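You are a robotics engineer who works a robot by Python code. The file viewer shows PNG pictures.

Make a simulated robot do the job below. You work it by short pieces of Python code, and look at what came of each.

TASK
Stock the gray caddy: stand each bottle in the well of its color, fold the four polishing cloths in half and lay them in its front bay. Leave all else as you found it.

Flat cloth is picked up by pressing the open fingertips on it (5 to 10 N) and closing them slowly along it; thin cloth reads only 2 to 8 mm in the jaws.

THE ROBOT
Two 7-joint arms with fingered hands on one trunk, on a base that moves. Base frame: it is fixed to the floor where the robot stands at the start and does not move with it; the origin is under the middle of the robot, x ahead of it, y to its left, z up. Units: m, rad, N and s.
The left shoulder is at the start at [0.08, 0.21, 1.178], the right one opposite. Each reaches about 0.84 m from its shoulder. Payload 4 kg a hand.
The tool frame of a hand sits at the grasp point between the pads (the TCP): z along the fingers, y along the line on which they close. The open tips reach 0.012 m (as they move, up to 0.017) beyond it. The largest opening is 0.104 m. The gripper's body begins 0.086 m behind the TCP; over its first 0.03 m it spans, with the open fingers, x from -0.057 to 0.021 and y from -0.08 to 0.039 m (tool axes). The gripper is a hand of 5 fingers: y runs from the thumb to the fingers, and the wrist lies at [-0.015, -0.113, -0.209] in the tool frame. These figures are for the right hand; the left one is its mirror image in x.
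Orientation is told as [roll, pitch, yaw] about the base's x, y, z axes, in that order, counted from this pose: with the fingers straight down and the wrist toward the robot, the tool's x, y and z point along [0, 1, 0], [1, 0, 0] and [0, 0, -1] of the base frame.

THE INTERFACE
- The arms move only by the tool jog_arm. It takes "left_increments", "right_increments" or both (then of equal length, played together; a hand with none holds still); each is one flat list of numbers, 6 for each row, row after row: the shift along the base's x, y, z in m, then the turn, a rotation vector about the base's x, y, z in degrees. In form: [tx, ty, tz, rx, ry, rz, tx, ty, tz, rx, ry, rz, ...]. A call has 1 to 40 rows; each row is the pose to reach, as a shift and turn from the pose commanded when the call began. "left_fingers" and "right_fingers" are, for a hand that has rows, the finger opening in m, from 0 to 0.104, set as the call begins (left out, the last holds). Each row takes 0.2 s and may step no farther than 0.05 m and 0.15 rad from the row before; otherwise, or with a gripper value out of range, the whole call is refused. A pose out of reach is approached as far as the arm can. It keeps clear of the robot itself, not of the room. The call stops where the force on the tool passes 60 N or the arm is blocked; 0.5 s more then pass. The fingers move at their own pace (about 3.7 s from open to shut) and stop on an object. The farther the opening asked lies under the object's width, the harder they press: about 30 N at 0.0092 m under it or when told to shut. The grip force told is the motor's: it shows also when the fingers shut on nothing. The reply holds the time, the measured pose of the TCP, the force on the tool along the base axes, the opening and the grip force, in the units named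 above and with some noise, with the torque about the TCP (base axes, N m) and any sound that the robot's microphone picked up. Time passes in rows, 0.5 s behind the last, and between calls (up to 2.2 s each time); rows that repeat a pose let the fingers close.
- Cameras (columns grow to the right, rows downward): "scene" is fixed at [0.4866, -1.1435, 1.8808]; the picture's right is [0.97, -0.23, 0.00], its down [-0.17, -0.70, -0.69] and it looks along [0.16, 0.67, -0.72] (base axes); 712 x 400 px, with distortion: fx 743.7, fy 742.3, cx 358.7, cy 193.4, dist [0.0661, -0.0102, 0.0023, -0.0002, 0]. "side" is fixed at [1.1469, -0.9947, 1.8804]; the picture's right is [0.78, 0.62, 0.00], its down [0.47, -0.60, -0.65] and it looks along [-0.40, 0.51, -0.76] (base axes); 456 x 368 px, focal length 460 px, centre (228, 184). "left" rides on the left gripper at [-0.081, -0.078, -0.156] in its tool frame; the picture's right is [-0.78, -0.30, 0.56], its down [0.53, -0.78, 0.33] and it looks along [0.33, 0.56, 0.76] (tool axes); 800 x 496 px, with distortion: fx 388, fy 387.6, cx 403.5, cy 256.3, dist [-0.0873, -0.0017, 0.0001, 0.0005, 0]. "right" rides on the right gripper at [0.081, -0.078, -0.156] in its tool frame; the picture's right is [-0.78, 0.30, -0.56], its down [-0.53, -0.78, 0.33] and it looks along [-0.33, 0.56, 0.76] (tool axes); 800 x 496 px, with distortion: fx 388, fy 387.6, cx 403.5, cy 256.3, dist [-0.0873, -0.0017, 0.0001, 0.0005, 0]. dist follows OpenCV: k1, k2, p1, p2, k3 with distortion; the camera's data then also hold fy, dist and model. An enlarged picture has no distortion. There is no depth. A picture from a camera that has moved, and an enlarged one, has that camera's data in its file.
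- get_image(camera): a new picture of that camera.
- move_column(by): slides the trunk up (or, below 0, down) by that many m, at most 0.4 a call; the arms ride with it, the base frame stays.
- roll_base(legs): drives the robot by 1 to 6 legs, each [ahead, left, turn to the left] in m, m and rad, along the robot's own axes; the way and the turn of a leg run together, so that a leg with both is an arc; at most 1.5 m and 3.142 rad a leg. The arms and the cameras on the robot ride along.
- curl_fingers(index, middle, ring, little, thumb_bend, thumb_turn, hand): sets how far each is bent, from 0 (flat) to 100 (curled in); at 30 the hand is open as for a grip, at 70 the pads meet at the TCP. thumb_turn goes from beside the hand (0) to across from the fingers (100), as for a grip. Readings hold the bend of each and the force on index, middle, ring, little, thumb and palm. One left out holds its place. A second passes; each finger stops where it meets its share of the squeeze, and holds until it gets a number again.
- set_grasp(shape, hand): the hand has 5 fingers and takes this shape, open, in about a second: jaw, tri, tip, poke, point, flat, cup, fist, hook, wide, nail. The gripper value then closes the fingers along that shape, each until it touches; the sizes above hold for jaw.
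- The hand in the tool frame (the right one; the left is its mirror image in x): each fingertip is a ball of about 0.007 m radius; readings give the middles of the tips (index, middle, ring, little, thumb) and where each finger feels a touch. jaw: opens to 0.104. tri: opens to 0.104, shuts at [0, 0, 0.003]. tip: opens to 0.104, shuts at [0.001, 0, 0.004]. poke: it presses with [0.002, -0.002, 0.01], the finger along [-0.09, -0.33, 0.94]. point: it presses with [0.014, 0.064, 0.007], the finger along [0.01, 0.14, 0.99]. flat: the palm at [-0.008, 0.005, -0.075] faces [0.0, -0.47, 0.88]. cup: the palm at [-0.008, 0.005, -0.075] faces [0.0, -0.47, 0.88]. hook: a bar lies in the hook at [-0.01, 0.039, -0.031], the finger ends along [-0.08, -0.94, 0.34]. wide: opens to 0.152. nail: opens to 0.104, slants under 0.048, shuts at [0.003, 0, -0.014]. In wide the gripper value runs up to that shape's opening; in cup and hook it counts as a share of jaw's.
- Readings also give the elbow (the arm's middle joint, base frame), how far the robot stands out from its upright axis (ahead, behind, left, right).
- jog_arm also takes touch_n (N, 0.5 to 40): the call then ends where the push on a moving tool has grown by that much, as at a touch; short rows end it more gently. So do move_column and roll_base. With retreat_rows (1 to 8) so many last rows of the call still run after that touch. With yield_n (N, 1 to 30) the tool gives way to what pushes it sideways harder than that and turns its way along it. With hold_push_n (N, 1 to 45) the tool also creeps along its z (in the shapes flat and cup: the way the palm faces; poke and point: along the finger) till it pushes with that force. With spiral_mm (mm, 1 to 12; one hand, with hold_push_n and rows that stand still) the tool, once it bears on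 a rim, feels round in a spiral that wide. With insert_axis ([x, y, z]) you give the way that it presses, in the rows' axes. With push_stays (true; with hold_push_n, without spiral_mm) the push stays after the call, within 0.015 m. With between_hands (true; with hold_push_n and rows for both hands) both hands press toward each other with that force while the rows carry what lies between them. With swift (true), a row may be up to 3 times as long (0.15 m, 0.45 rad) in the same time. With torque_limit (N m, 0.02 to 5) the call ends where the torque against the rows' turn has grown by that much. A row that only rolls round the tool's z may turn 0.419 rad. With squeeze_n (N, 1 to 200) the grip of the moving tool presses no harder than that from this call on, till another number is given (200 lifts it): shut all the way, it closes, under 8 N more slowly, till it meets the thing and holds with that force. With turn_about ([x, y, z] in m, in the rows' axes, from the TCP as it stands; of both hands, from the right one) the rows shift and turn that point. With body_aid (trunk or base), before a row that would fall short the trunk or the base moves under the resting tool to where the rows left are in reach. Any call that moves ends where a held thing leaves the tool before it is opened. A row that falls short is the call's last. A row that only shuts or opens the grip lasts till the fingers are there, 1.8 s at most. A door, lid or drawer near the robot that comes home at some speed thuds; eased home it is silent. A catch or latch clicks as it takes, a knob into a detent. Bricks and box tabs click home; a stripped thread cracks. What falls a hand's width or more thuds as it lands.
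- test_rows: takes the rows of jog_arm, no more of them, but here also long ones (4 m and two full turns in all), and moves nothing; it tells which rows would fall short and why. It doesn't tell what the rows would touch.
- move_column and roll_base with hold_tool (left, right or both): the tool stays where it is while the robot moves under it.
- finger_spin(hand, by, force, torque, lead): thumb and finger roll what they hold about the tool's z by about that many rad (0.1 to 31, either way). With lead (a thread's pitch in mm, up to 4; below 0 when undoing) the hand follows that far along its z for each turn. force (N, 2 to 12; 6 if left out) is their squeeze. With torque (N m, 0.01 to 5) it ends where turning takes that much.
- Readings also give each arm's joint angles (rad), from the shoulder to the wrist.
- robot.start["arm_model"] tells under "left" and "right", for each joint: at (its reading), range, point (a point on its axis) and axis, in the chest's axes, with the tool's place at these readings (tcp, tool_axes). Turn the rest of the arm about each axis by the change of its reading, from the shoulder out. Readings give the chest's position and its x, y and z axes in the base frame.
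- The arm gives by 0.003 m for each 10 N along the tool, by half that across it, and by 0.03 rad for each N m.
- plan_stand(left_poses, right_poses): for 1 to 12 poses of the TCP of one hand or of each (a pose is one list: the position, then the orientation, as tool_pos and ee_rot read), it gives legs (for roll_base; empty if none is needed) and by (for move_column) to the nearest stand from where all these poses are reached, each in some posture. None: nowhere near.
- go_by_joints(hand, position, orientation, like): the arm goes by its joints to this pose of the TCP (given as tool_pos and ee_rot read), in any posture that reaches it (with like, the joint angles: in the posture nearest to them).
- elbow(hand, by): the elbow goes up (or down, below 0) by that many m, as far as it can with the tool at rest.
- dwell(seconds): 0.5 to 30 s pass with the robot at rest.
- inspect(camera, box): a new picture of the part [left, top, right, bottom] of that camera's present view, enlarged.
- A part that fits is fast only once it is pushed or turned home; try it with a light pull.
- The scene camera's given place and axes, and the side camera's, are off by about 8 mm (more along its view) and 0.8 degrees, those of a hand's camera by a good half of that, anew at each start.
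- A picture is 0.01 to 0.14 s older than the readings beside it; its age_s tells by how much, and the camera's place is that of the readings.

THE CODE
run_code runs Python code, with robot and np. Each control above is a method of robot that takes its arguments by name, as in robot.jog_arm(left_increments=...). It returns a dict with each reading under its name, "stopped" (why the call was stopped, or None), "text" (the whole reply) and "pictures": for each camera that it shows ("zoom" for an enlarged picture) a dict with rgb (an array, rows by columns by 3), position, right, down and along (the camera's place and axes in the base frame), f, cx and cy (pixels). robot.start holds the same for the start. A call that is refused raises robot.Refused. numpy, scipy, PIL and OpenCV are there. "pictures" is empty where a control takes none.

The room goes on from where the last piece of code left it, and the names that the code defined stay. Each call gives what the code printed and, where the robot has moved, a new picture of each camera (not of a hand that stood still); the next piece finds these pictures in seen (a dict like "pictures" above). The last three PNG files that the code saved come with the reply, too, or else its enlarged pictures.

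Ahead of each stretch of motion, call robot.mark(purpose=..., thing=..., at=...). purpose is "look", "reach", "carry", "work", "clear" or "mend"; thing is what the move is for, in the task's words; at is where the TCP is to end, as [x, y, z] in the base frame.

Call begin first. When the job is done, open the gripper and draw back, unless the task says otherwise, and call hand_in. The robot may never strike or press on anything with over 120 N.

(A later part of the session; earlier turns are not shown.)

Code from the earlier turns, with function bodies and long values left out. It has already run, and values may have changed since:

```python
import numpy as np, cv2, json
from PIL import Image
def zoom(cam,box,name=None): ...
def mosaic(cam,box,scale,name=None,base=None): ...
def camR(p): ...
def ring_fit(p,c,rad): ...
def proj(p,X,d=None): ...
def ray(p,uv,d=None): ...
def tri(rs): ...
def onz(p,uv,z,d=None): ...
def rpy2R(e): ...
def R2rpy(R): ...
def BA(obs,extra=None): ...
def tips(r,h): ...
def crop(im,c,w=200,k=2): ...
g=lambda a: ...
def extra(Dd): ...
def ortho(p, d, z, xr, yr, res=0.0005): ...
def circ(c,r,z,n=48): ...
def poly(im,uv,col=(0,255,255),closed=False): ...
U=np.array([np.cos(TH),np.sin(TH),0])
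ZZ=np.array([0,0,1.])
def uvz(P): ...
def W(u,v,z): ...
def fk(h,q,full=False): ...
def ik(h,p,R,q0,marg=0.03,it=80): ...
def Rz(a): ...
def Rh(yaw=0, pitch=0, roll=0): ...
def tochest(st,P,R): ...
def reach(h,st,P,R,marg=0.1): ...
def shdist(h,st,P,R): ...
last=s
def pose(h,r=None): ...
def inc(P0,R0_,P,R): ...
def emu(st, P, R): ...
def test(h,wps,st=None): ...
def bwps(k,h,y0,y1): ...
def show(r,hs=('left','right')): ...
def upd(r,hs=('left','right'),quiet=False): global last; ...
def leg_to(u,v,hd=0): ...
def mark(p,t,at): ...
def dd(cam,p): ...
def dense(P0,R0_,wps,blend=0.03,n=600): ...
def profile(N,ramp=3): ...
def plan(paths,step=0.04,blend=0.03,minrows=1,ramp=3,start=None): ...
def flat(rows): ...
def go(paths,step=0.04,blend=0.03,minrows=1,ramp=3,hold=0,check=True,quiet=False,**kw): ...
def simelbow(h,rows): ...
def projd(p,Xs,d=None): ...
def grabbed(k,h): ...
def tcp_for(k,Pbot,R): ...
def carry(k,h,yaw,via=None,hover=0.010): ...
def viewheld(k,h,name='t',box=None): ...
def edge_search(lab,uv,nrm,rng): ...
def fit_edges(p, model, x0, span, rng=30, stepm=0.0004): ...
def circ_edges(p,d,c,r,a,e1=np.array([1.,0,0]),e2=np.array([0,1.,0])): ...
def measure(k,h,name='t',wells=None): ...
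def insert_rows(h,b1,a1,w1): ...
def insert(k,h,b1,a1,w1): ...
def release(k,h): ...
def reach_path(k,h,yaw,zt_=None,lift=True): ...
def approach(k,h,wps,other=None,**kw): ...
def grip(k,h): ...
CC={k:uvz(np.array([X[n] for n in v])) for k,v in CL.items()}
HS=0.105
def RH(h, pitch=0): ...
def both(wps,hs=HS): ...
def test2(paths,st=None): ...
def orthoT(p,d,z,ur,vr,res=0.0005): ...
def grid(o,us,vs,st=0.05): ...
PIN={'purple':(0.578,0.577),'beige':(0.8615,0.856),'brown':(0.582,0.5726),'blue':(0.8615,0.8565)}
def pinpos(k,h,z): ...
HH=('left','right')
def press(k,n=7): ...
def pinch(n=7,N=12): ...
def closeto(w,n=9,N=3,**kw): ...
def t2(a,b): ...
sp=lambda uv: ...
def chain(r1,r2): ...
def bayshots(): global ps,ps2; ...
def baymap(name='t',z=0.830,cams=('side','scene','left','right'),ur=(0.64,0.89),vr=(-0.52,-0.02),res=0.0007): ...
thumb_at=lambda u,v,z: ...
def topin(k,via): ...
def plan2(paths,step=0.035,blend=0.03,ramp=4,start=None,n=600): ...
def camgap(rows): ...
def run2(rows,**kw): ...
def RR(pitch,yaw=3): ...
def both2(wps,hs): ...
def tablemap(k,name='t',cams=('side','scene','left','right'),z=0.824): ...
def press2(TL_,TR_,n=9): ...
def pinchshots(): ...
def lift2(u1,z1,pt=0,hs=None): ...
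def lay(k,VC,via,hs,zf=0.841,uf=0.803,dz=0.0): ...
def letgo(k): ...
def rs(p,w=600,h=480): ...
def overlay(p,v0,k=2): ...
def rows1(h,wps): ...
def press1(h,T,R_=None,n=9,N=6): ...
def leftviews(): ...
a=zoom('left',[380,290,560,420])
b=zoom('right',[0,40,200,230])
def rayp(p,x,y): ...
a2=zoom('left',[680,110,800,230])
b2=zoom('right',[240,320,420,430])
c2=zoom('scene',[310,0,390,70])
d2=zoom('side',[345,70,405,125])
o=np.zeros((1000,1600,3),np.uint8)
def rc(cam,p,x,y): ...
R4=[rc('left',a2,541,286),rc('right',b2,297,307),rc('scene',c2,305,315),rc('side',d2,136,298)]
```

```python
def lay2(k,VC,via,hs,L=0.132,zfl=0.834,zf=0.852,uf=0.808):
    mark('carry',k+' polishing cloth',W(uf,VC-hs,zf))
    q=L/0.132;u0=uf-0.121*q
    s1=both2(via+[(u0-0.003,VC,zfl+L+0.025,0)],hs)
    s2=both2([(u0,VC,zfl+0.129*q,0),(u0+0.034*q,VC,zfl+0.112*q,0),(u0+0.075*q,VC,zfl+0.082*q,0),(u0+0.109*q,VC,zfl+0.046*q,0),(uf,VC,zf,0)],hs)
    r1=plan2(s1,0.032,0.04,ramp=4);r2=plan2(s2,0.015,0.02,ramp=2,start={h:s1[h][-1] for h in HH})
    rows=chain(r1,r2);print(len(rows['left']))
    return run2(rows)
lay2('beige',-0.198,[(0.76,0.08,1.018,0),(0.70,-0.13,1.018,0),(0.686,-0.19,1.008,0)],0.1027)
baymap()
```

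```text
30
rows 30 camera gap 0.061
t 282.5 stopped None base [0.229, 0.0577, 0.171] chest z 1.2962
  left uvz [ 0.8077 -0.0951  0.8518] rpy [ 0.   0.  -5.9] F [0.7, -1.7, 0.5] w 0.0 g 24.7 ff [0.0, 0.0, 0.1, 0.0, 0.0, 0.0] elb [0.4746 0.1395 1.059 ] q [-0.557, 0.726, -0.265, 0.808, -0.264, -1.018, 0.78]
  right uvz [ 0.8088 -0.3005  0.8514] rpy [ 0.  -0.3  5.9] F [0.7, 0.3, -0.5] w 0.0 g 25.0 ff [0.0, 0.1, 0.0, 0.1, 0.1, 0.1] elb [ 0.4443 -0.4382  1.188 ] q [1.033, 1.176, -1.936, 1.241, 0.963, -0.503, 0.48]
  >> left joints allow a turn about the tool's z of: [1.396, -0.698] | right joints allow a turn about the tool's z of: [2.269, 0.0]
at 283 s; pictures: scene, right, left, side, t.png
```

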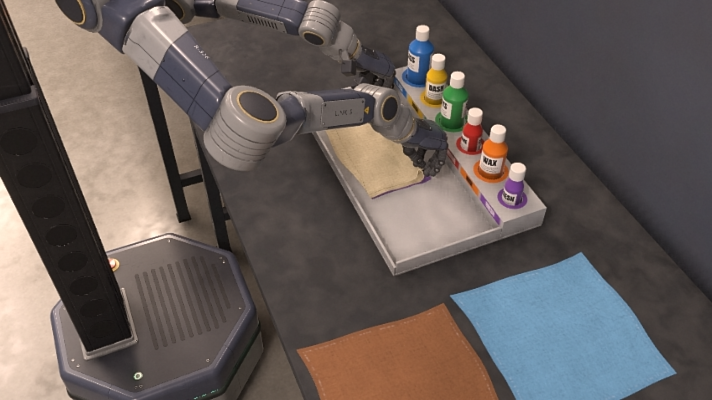

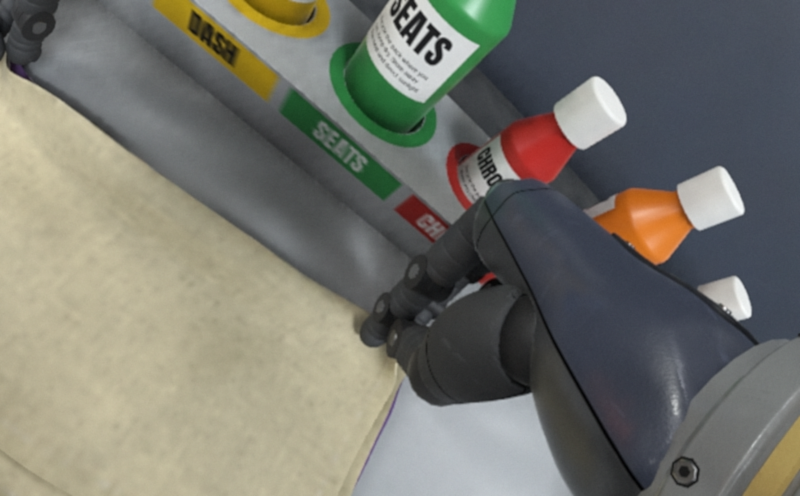

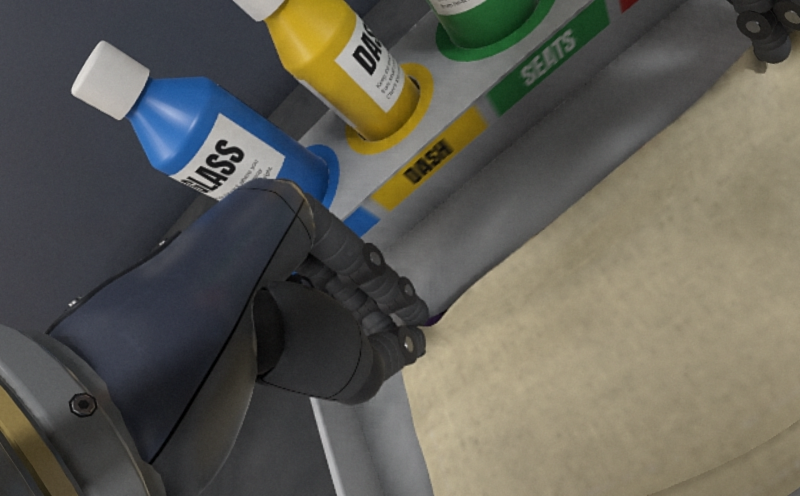

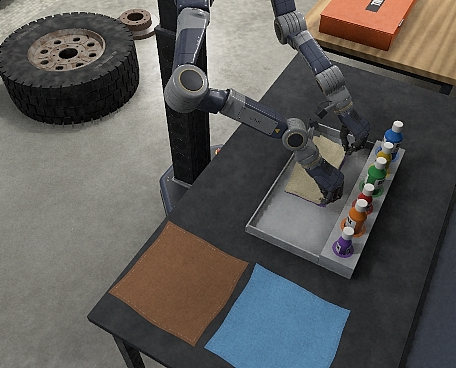

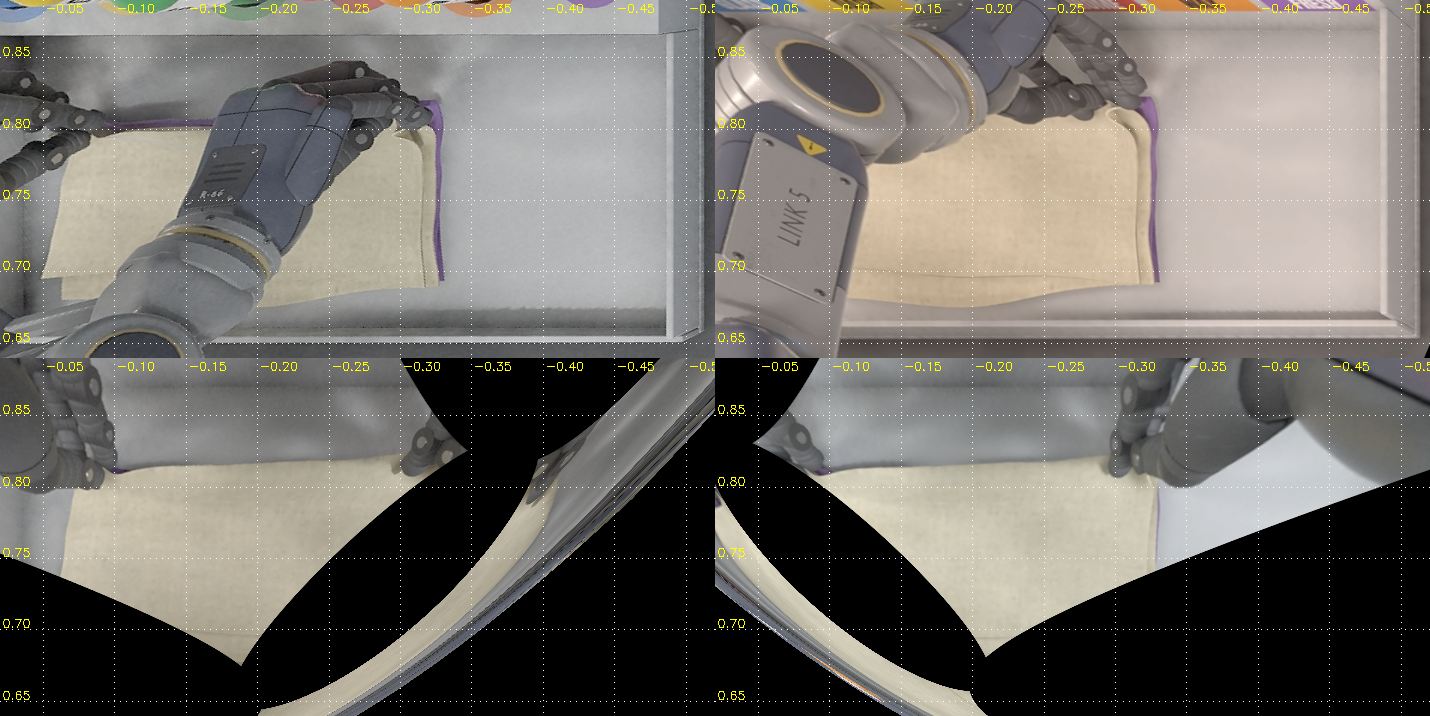

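```python
def letgo(k,du=0.014):
    P,R=pose('right');mark('clear',k+' polishing cloth',P+0.036*ZZ)
    prof=[(0,0),(0.002,0),(0.005,0),(0.008,0.001),(0.011,0.002),(0.014,0.004),(0.017,0.009),(0.017,0.02),(0.012,0.036)]
    rows={h:np.array([np.r_[a*du/0.017*U+b*ZZ,0,0,0] for a,b in prof]) for h in HH}
    upd(robot.jog_arm(**flat(rows),left_fingers=0.026,right_fingers=0.026))
letgo('beige')
baymap()
```

```text
t 285.6 stopped None base [0.229, 0.0577, 0.171] chest z 1.2961
  left uvz [ 0.8171 -0.0952  0.8878] rpy [ 0.   0.  -5.9] F [1.8, -1.3, -0.6] w 0.0269 g 0.0 ff [0.0, 0.0, 0.0, 0.1, 0.0, 0.0] elb [0.4832 0.136  1.067 ] q [-0.546, 0.766, -0.253, 0.862, -0.237, -1.1, 0.726]
  right uvz [ 0.8182 -0.3008  0.8876] rpy [ 0.  -0.3  5.9] F [0.8, -1.3, -0.4] w 0.0274 g 0.1 ff [0.0, 0.1, 0.0, 0.0, 0.0, 0.0] elb [ 0.4486 -0.4429  1.206 ] q [1.031, 1.244, -1.89, 1.288, 1.028, -0.571, 0.459]
  >> left joints allow a turn about the tool's z of: [1.396, -0.698] | right joints allow a turn about the tool's z of: [2.443, 0.0]
at 286 s; pictures: scene, right, left, side, t.png
```

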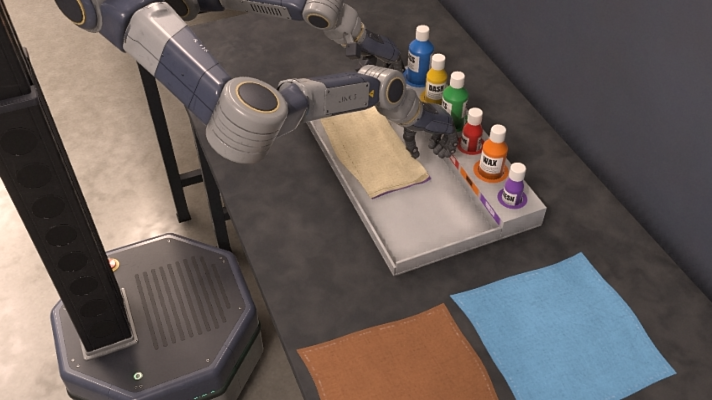

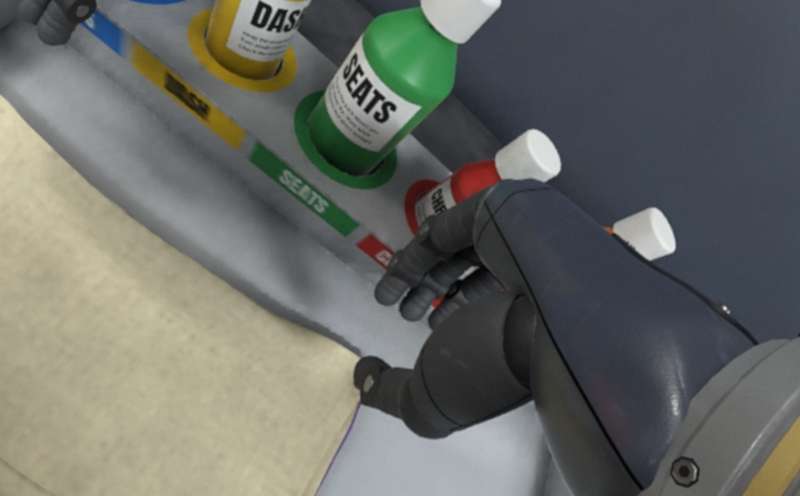

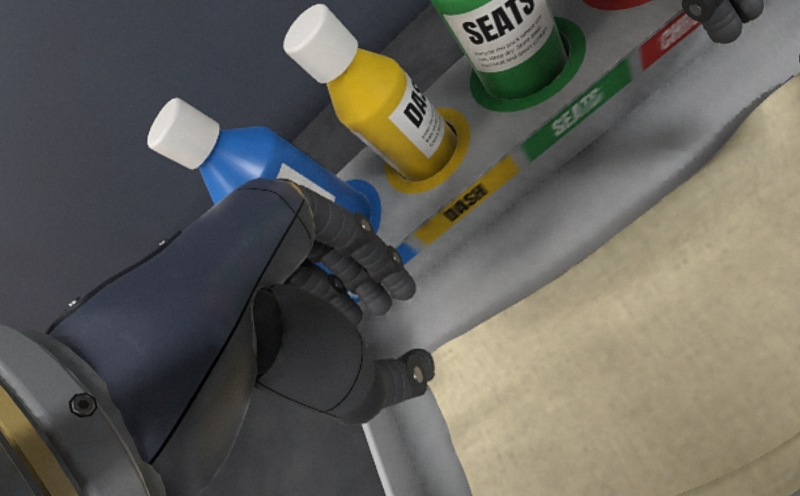

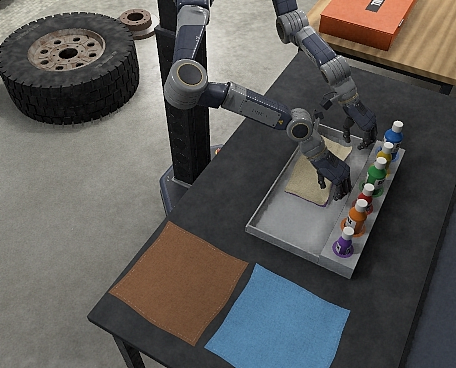

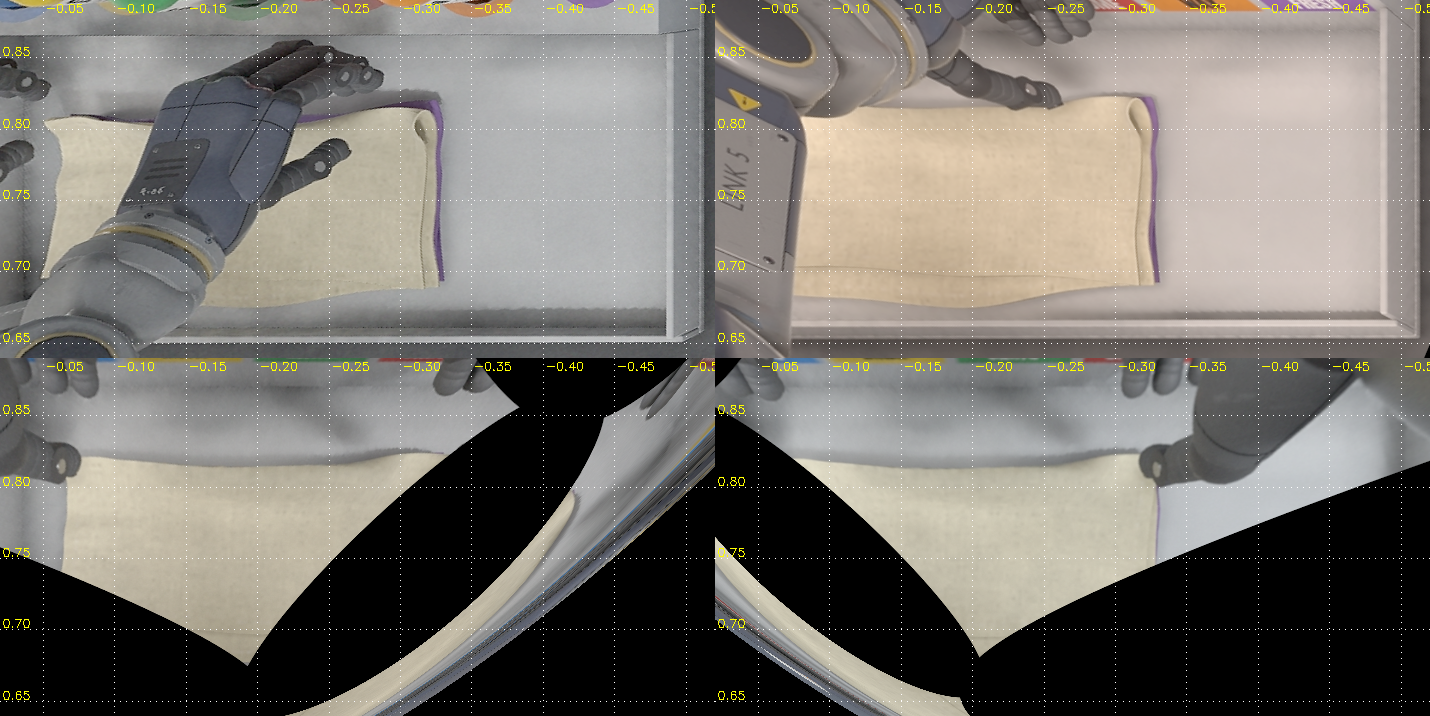

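```python
st=(0.235,-0.54,0,1.295)
for name,wps in (('brown',[(0.60,-0.716,0.91,0),(0.578,-0.716,0.833,0),(0.60,-0.716,1.01,0),(0.68,-0.40,1.02,0),(0.687,-0.335,0.965,0),(0.808,-0.335,0.852,0),(0.82,-0.335,0.89,0)]),
                 ('blue',[(0.78,-0.45,0.93,0),(0.82,-0.62,0.93,0),(0.859,-0.716,0.875,0),(0.859,-0.716,0.833,0),(0.80,-0.716,1.01,0),(0.70,-0.45,1.02,0)])):
    print(name,test2(both2(wps,0.105),st))
print(leg_to(0.235,-0.54))
tablemap('brown',cams=('side','scene'))
```

```text
brown every row is in reach
blue every row is in reach
[-0.002941497868896564, -0.5601050948736518, -0.009433876268603425]
at 286 s; pictures: scene, side, t.png
```

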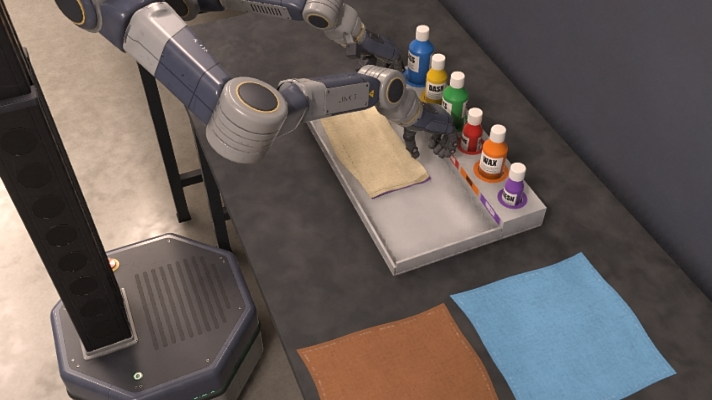

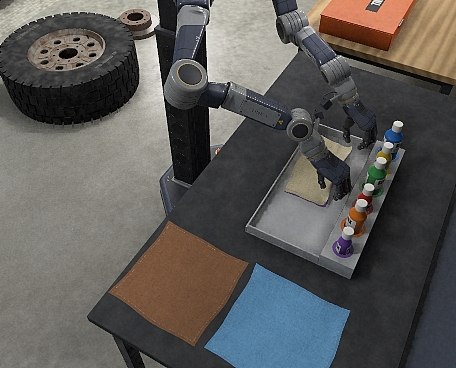

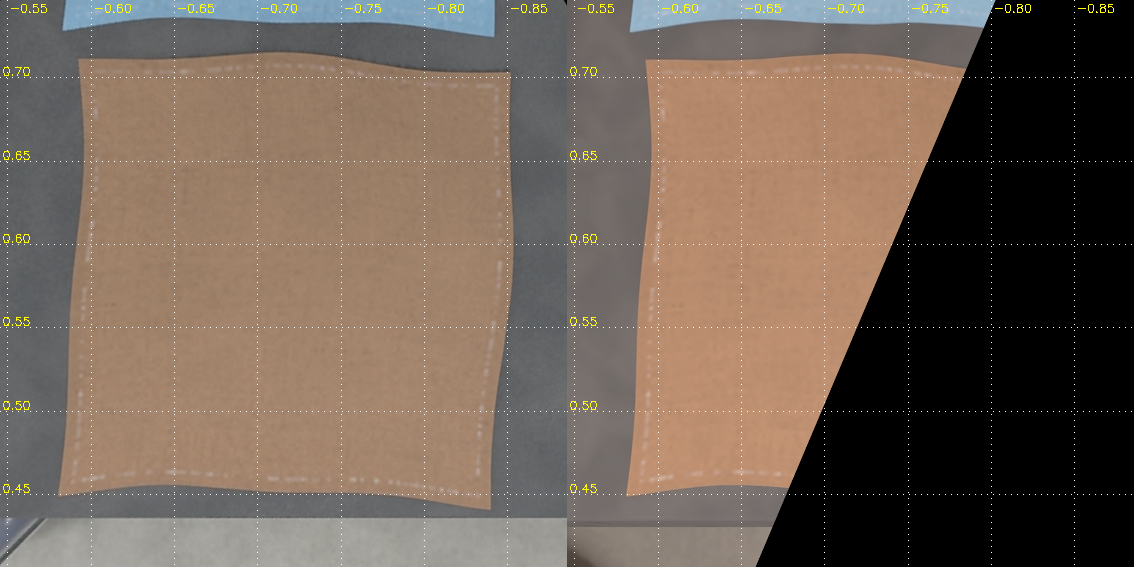

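```python
VCB={'brown':-0.721,'blue':None}
def pinpos(k,h,z):
    sg=1 if h=='left' else -1
    vc=VCB.get(k) or CC[k].mean(0)[1]
    return W(PIN[k][0 if sg>0 else 1]-0.001,vc+sg*HS,z)
mark('reach','brown polishing cloth',pinpos('brown','right',0.833))
run2(plan2(both2([(0.78,-0.195,0.915,0),(0.68,-0.178,0.92,0),(0.585,-0.161,0.905,0)],0.105),0.035,0.04,ramp=3),left_fingers=0.041,right_fingers=0.041)
upd(robot.roll_base(legs=[leg_to(0.235,-0.54)]))
tablemap('brown')
```

```text
rows 9 camera gap 0.062
t 287.9 stopped None base [0.229, 0.0577, 0.171] chest z 1.2952
  left uvz [ 0.5852 -0.0558  0.9053] rpy [-0.  -0.1 -5.9] F [-0.3, -0.4, -0.1] w 0.0402 g 0.1 ff [0.0, 0.0, 0.1, 0.1, 0.1, 0.0] elb [0.3445 0.2174 0.996 ] q [-0.688, 0.169, -0.384, 1.752, -0.461, -1.518, 0.906]
  right uvz [ 0.585  -0.2653  0.9052] rpy [0.3 0.  6.3] F [1.0, -0.2, 0.3] w 0.041 g 0.1 ff [0.0, 0.0, 0.1, 0.0, 0.0, 0.0] elb [ 0.2433 -0.4652  1.204 ] q [1.778, 1.22, -2.264, 2.114, 0.424, -0.688, 0.756]
  >> left joints allow a turn about the tool's z of: [4.189, -0.873] | right joints allow a turn about the tool's z of: [1.92, -0.524]
t 291.9 stopped None base [0.322, -0.4971, 0.152] chest z 1.2952
  left uvz [ 0.5806 -0.6244  0.9051] rpy [ 0.1  0.  -6.6] F [1.2, -1.1, -1.4] w 0.0402 g 0.0 ff [0.1, 0.1, 0.0, 0.0, 0.0, 0.0] elb [ 0.3435 -0.3478  0.997 ] q [-0.688, 0.171, -0.384, 1.751, -0.459, -1.52, 0.904]
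  right uvz [ 0.5782 -0.8346  0.9052] rpy [0.3 0.1 5.8] F [1.3, 1.1, -0.8] w 0.041 g 0.0 ff [0.1, 0.0, 0.0, 0.1, 0.0, 0.1] elb [ 0.2343 -1.0301  1.205 ] q [1.777, 1.223, -2.262, 2.112, 0.429, -0.686, 0.752]
at 292 s; pictures: scene, right, left, side, t.png
```

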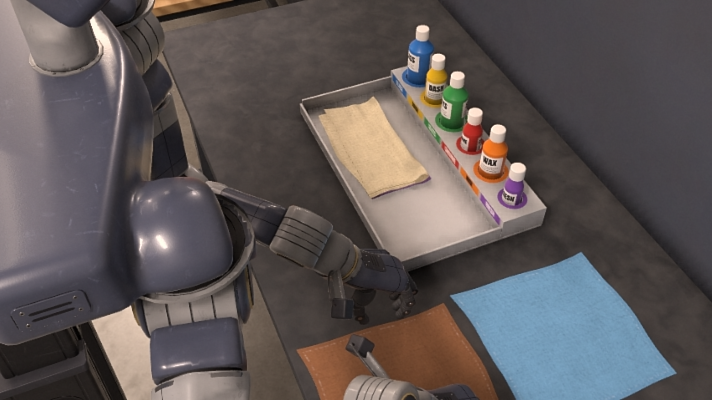

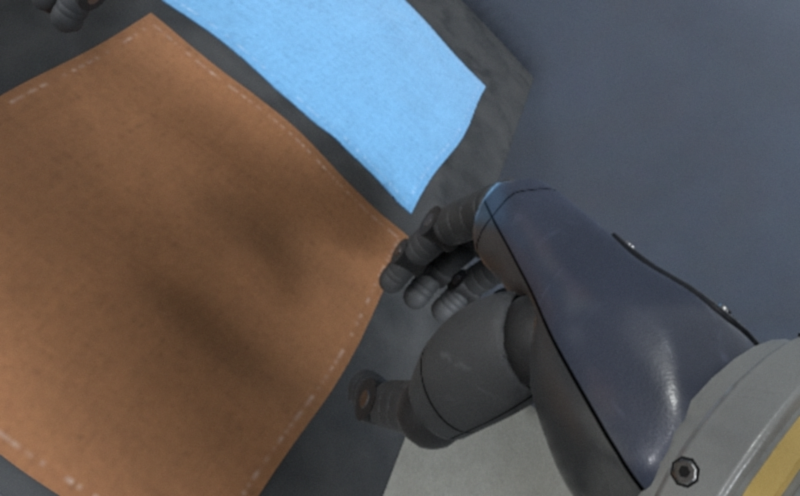

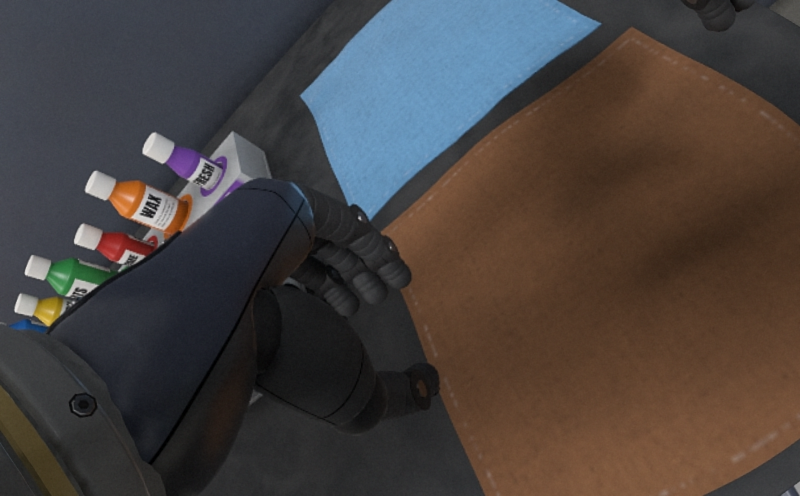

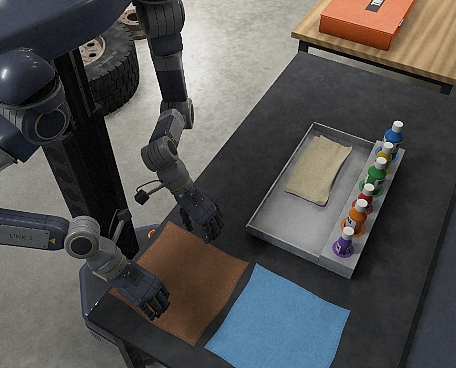

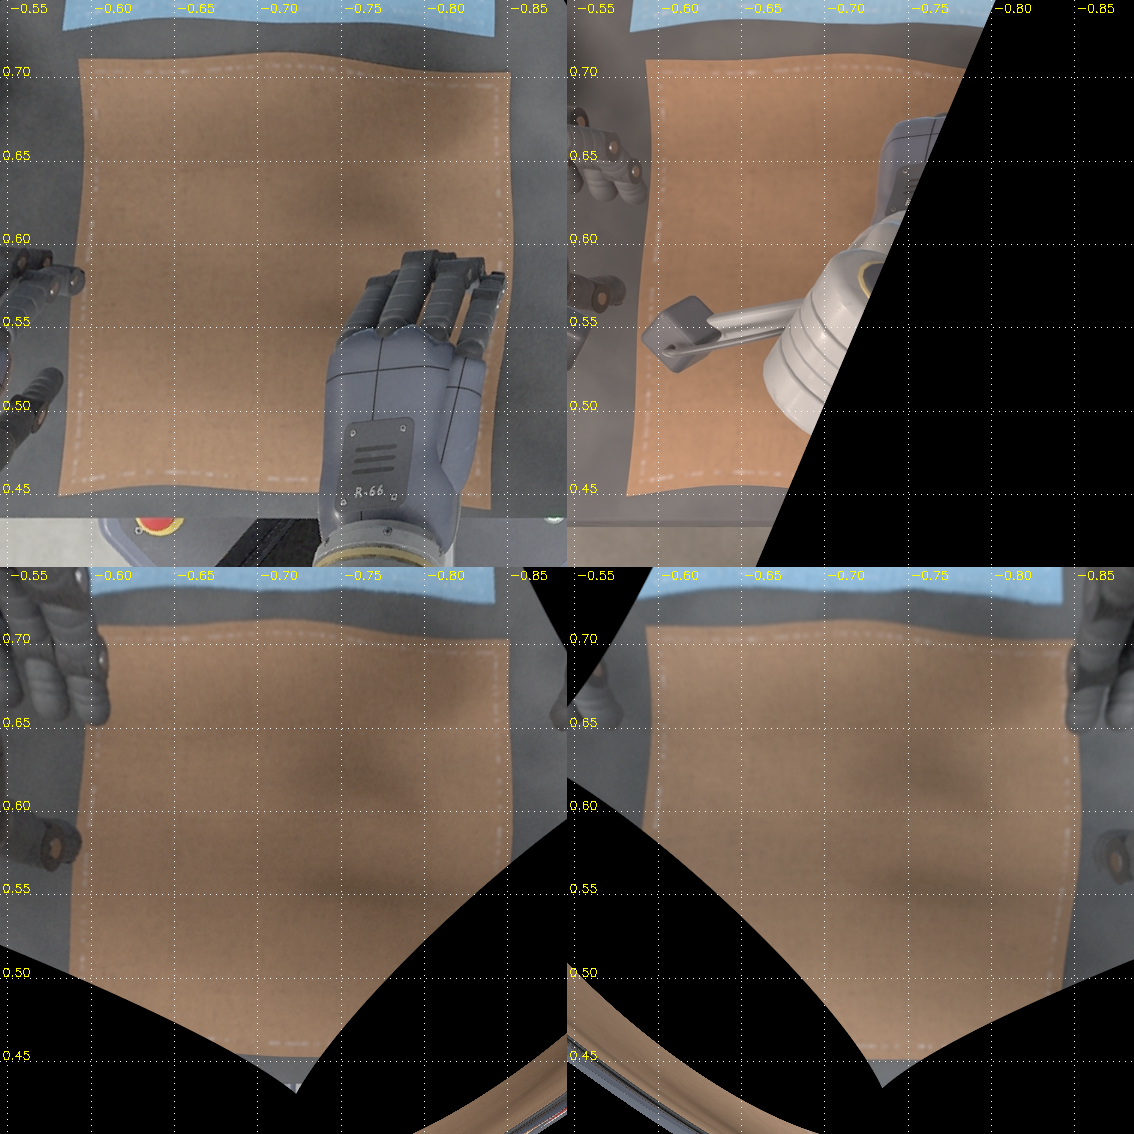

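```python
k='brown'
run2(plan2({h:[(pinpos(k,h,0.865),RH(h)),(pinpos(k,h,0.837),RH(h))] for h in HH},0.022,0.02,ramp=2))
mark('work','brown polishing cloth',pinpos(k,'right',0.833))
press2(pinpos(k,'left',0.835),pinpos(k,'right',0.835))
closeto(0.020,n=9,N=4,squeeze_n=25)
def pinchshots():
    pl=zoom('left',[290,230,560,420]);pr=zoom('right',[250,240,520,430])
    Image.fromarray(np.vstack([g(pl['rgb']),g(pr['rgb'])])).save('t2.png')
pinchshots();tablemap(k)
```

```text
rows 5 camera gap 0.066
t 293.2 stopped None base [0.3219, -0.4972, 0.152] chest z 1.295
  left uvz [ 0.5808 -0.6157  0.8369] rpy [ 0.2  0.1 -5.9] F [1.5, -0.4, -1.0] w 0.0402 g 0.0 ff [0.1, 0.0, 0.1, 0.0, 0.0, 0.1] elb [ 0.3219 -0.3311  0.995 ] q [-0.665, 0.079, -0.377, 1.606, -0.501, -1.307, 0.99]
  right uvz [ 0.5717 -0.8254  0.8374] rpy [0.3 0.1 5.8] F [-0.1, -1.6, 0.4] w 0.041 g 0.1 ff [0.1, 0.0, 0.1, 0.0, 0.0, 0.0] elb [ 0.247 -1.021  1.175] q [1.749, 1.108, -2.429, 1.944, 0.15, -0.581, 0.93]
  >> left joints allow a turn about the tool's z of: [4.014, -2.443] | right joints allow a turn about the tool's z of: [2.094, -0.524]
t 295.1 stopped None base [0.322, -0.4972, 0.152] chest z 1.295
  left uvz [ 0.5814 -0.6157  0.8326] rpy [-0.5 -0.3 -5.9] F [0.3, 2.0, 8.2] w 0.0402 g 0.0 ff [0.0, 0.0, 0.0, 0.1, 0.1, 0.1] elb [ 0.3201 -0.3298  0.994 ] q [-0.661, 0.073, -0.375, 1.592, -0.506, -1.276, 1.002]
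  right uvz [ 0.5717 -0.8254  0.8326] rpy [-0.3 -0.3  6.3] F [-0.1, -0.8, 8.0] w 0.0405 g 0.0 ff [0.0, 0.0, 0.0, 0.0, 0.1, 0.0] elb [ 0.2453 -1.0187  1.171 ] q [1.754, 1.093, -2.436, 1.925, 0.126, -0.571, 0.923]
  >> left joints allow a turn about the tool's z of: [4.014, -2.443] | right joints allow a turn about the tool's z of: [2.094, -0.524]
[ 0.6088 -0.6243  0.8285  0.6103 -0.6077  0.8279  0.553  -0.6115  0.8295]
[ 0.598  -0.8169  0.8281  0.6005 -0.8339  0.8287  0.5437 -0.8286  0.8298]
t 296.9 stopped stopped in row 3 (left hand): the held thing left the tool; the commanded pose is now the measured one base [0.3219, -0.4972, 0.152] chest z 1.2949
  left uvz [ 0.5816 -0.6165  0.8314] rpy [-0.4 -0.4 -5.9] F [1.3, -1.2, -0.9] w 0.0146 g 21.1 ff [0.0, 0.0, 0.0, 0.0, 0.0, 0.0] elb [ 0.3211 -0.33    0.994 ] q [-0.663, 0.073, -0.375, 1.588, -0.51, -1.274, 1.005]
  right uvz [ 0.5712 -0.8251  0.8325] rpy [-0.1 -0.5  6.3] F [-2.3, -1.6, 5.5] w 0.0173 g 0.0 ff [0.1, 0.0, 0.1, 0.0, 0.1, 0.0] elb [ 0.2443 -1.0186  1.17  ] q [1.761, 1.091, -2.44, 1.927, 0.124, -0.565, 0.922]
  >> left joints allow a turn about the tool's z of: [4.014, -2.443] | right joints allow a turn about the tool's z of: [2.094, -0.524] | stopped in row 3 (left hand): the held thing left the tool; the commanded pose is now the measured one
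[2.99, -0.02, 3.86] [0.33, -0.27, 0.04] [[-0.0058, 0.0078, 0.0019], [0.0113, 0.0157, 0.0026], [0.0276, 0.0119, 0.0002], [0.043, 0.014, -0.0125], [-0.0007, -0.0039, -0.0003]]
[1.05, -0.24, 5.19] [0.17, -0.21, 0.03] [[0.0049, 0.0154, 0.0037], [-0.0108, 0.0175, 0.0033], [-0.0268, 0.0185, 0.0015], [-0.0434, 0.0205, -0.0121], [0.0001, -0.0162, 0.0029]]
at 297 s; pictures: scene, right, left, side, t2.png, t.png
```

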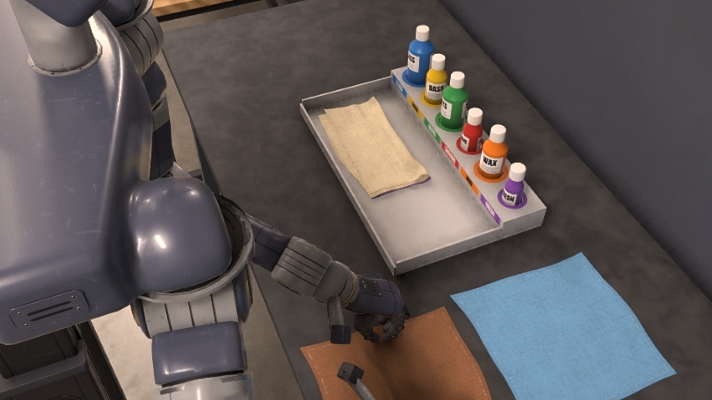

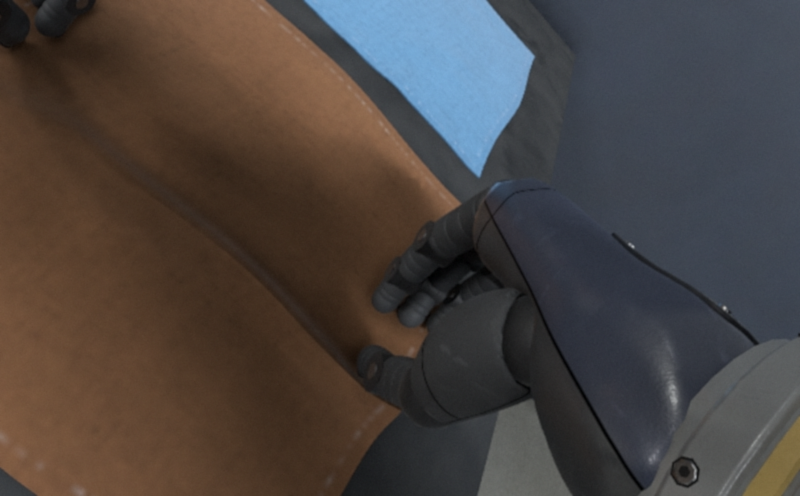

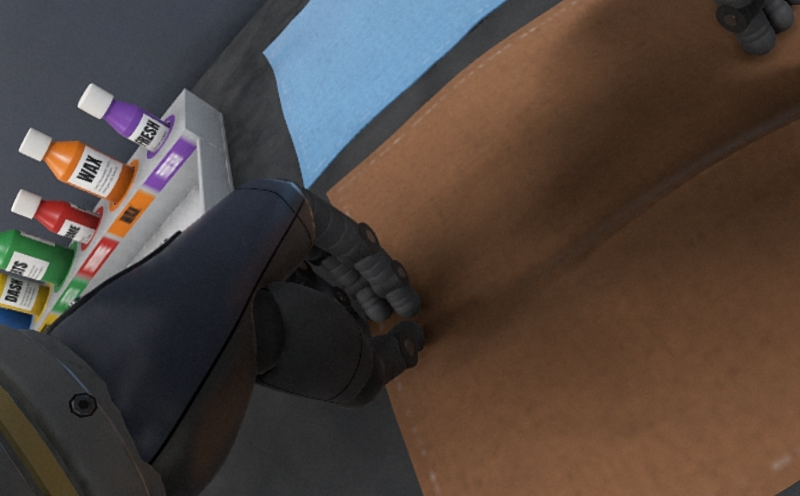

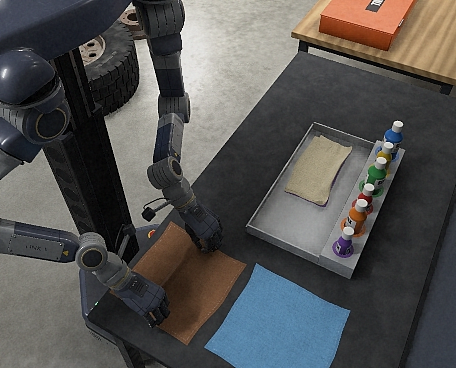

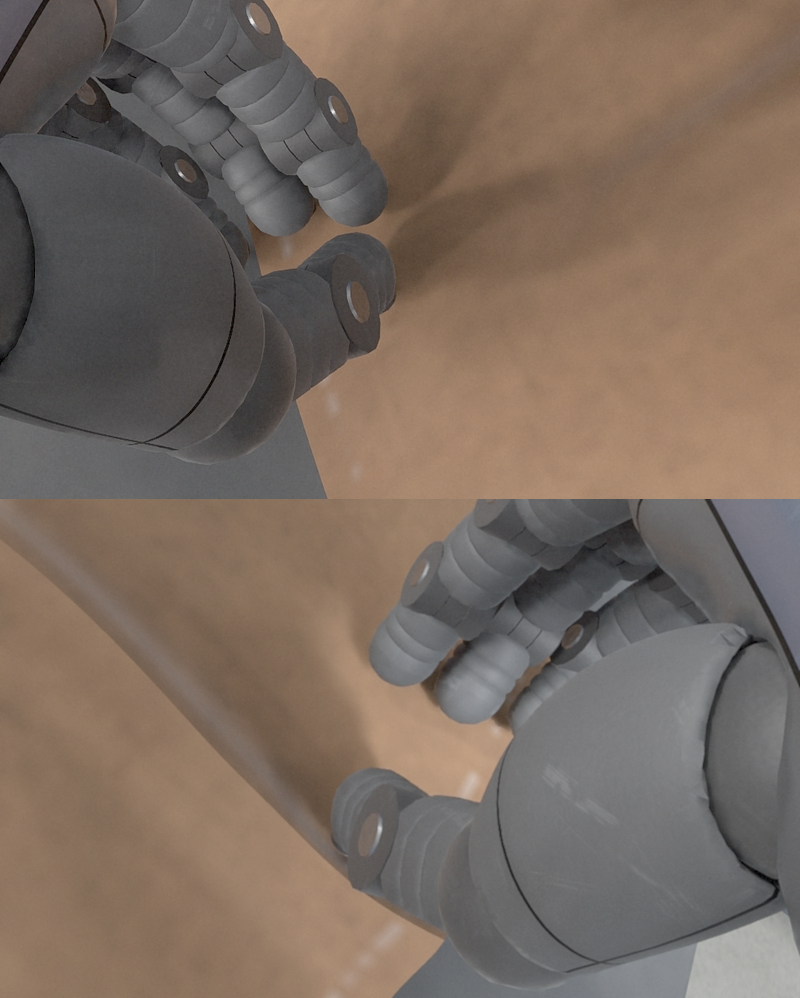

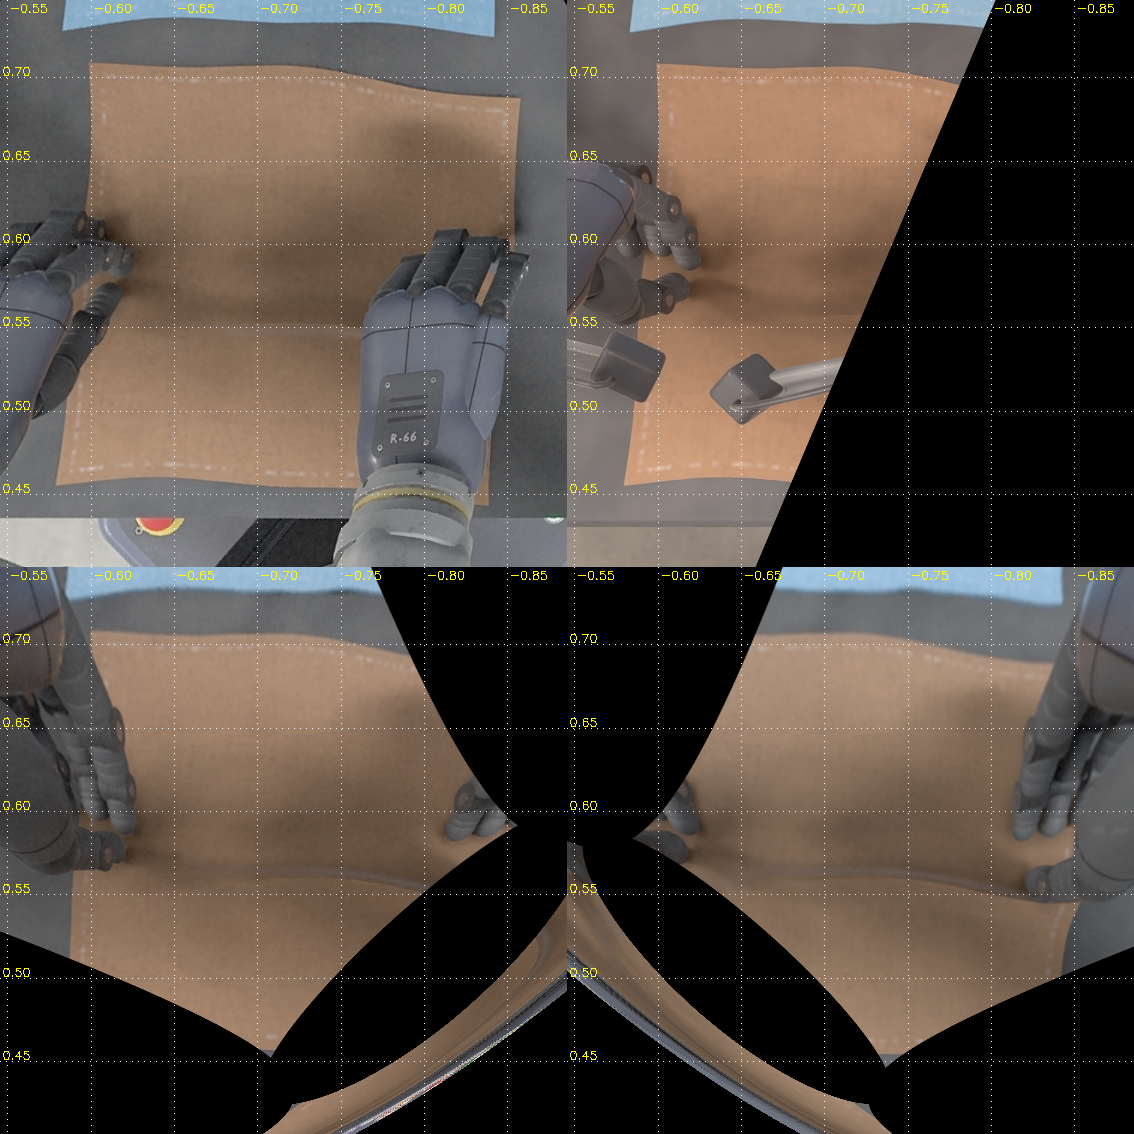

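```python
mark('mend','brown polishing cloth',pinpos(k,'right',0.833))
upd(robot.jog_arm(left_increments=[float(x) for b in (0.003,0.005,0.006,0.006,0.006,0.006) for x in np.r_[b*ZZ,0,0,0]],
                  right_increments=[float(x) for b in (-0.0005,)*6 for x in np.r_[b*ZZ,0,0,0]],left_fingers=0.046,right_fingers=0.046))
for h in HH: print(last[h+'_fingertips'],last[h+'_moment'],uvz(tips(last,h))[[0,1,4]].ravel())
pinchshots();tablemap(k)
```

```text
t 299.4 stopped None base [0.322, -0.4971, 0.152] chest z 1.295
  left uvz [ 0.5826 -0.6158  0.8364] rpy [-0.4 -0.3 -5.9] F [0.0, -2.0, -1.0] w 0.0469 g 0.0 ff [0.0, 0.1, 0.1, 0.0, 0.1, 0.0] elb [ 0.3211 -0.33    0.995 ] q [-0.663, 0.075, -0.375, 1.606, -0.506, -1.29, 0.997]
  right uvz [ 0.5743 -0.824   0.8327] rpy [ 0.  -0.4  6.3] F [5.5, 1.0, 7.5] w 0.0478 g 3.0 ff [0.0, 0.0, 0.1, 0.0, 0.0, 0.1] elb [ 0.2463 -1.0189  1.17  ] q [1.752, 1.089, -2.433, 1.925, 0.129, -0.567, 0.922]
  >> left joints allow a turn about the tool's z of: [4.014, -2.443] | right joints allow a turn about the tool's z of: [2.094, -0.524]
[[-0.0058, 0.0297, 0.004], [0.0109, 0.029, 0.0038], [0.0288, 0.0307, 0.0], [0.042, 0.0328, -0.0112], [0.0, -0.0315, 0.0022]] [0.31, -0.12, 0.06] [ 0.6116 -0.6247  0.8326  0.6126 -0.608   0.8327  0.5513 -0.6126  0.834 ]
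[[0.0058, 0.0326, 0.003], [-0.0113, 0.0306, 0.0042], [-0.0269, 0.03, 0.001], [-0.0433, 0.0318, -0.0113], [0.0001, -0.0305, 0.0036]] [-0.08, 0.06, 0.08] [ 0.6061 -0.8147  0.8299  0.606  -0.8319  0.8287  0.544  -0.8273  0.8289]
at 299 s; pictures: scene, right, left, side, t2.png, t.png
```

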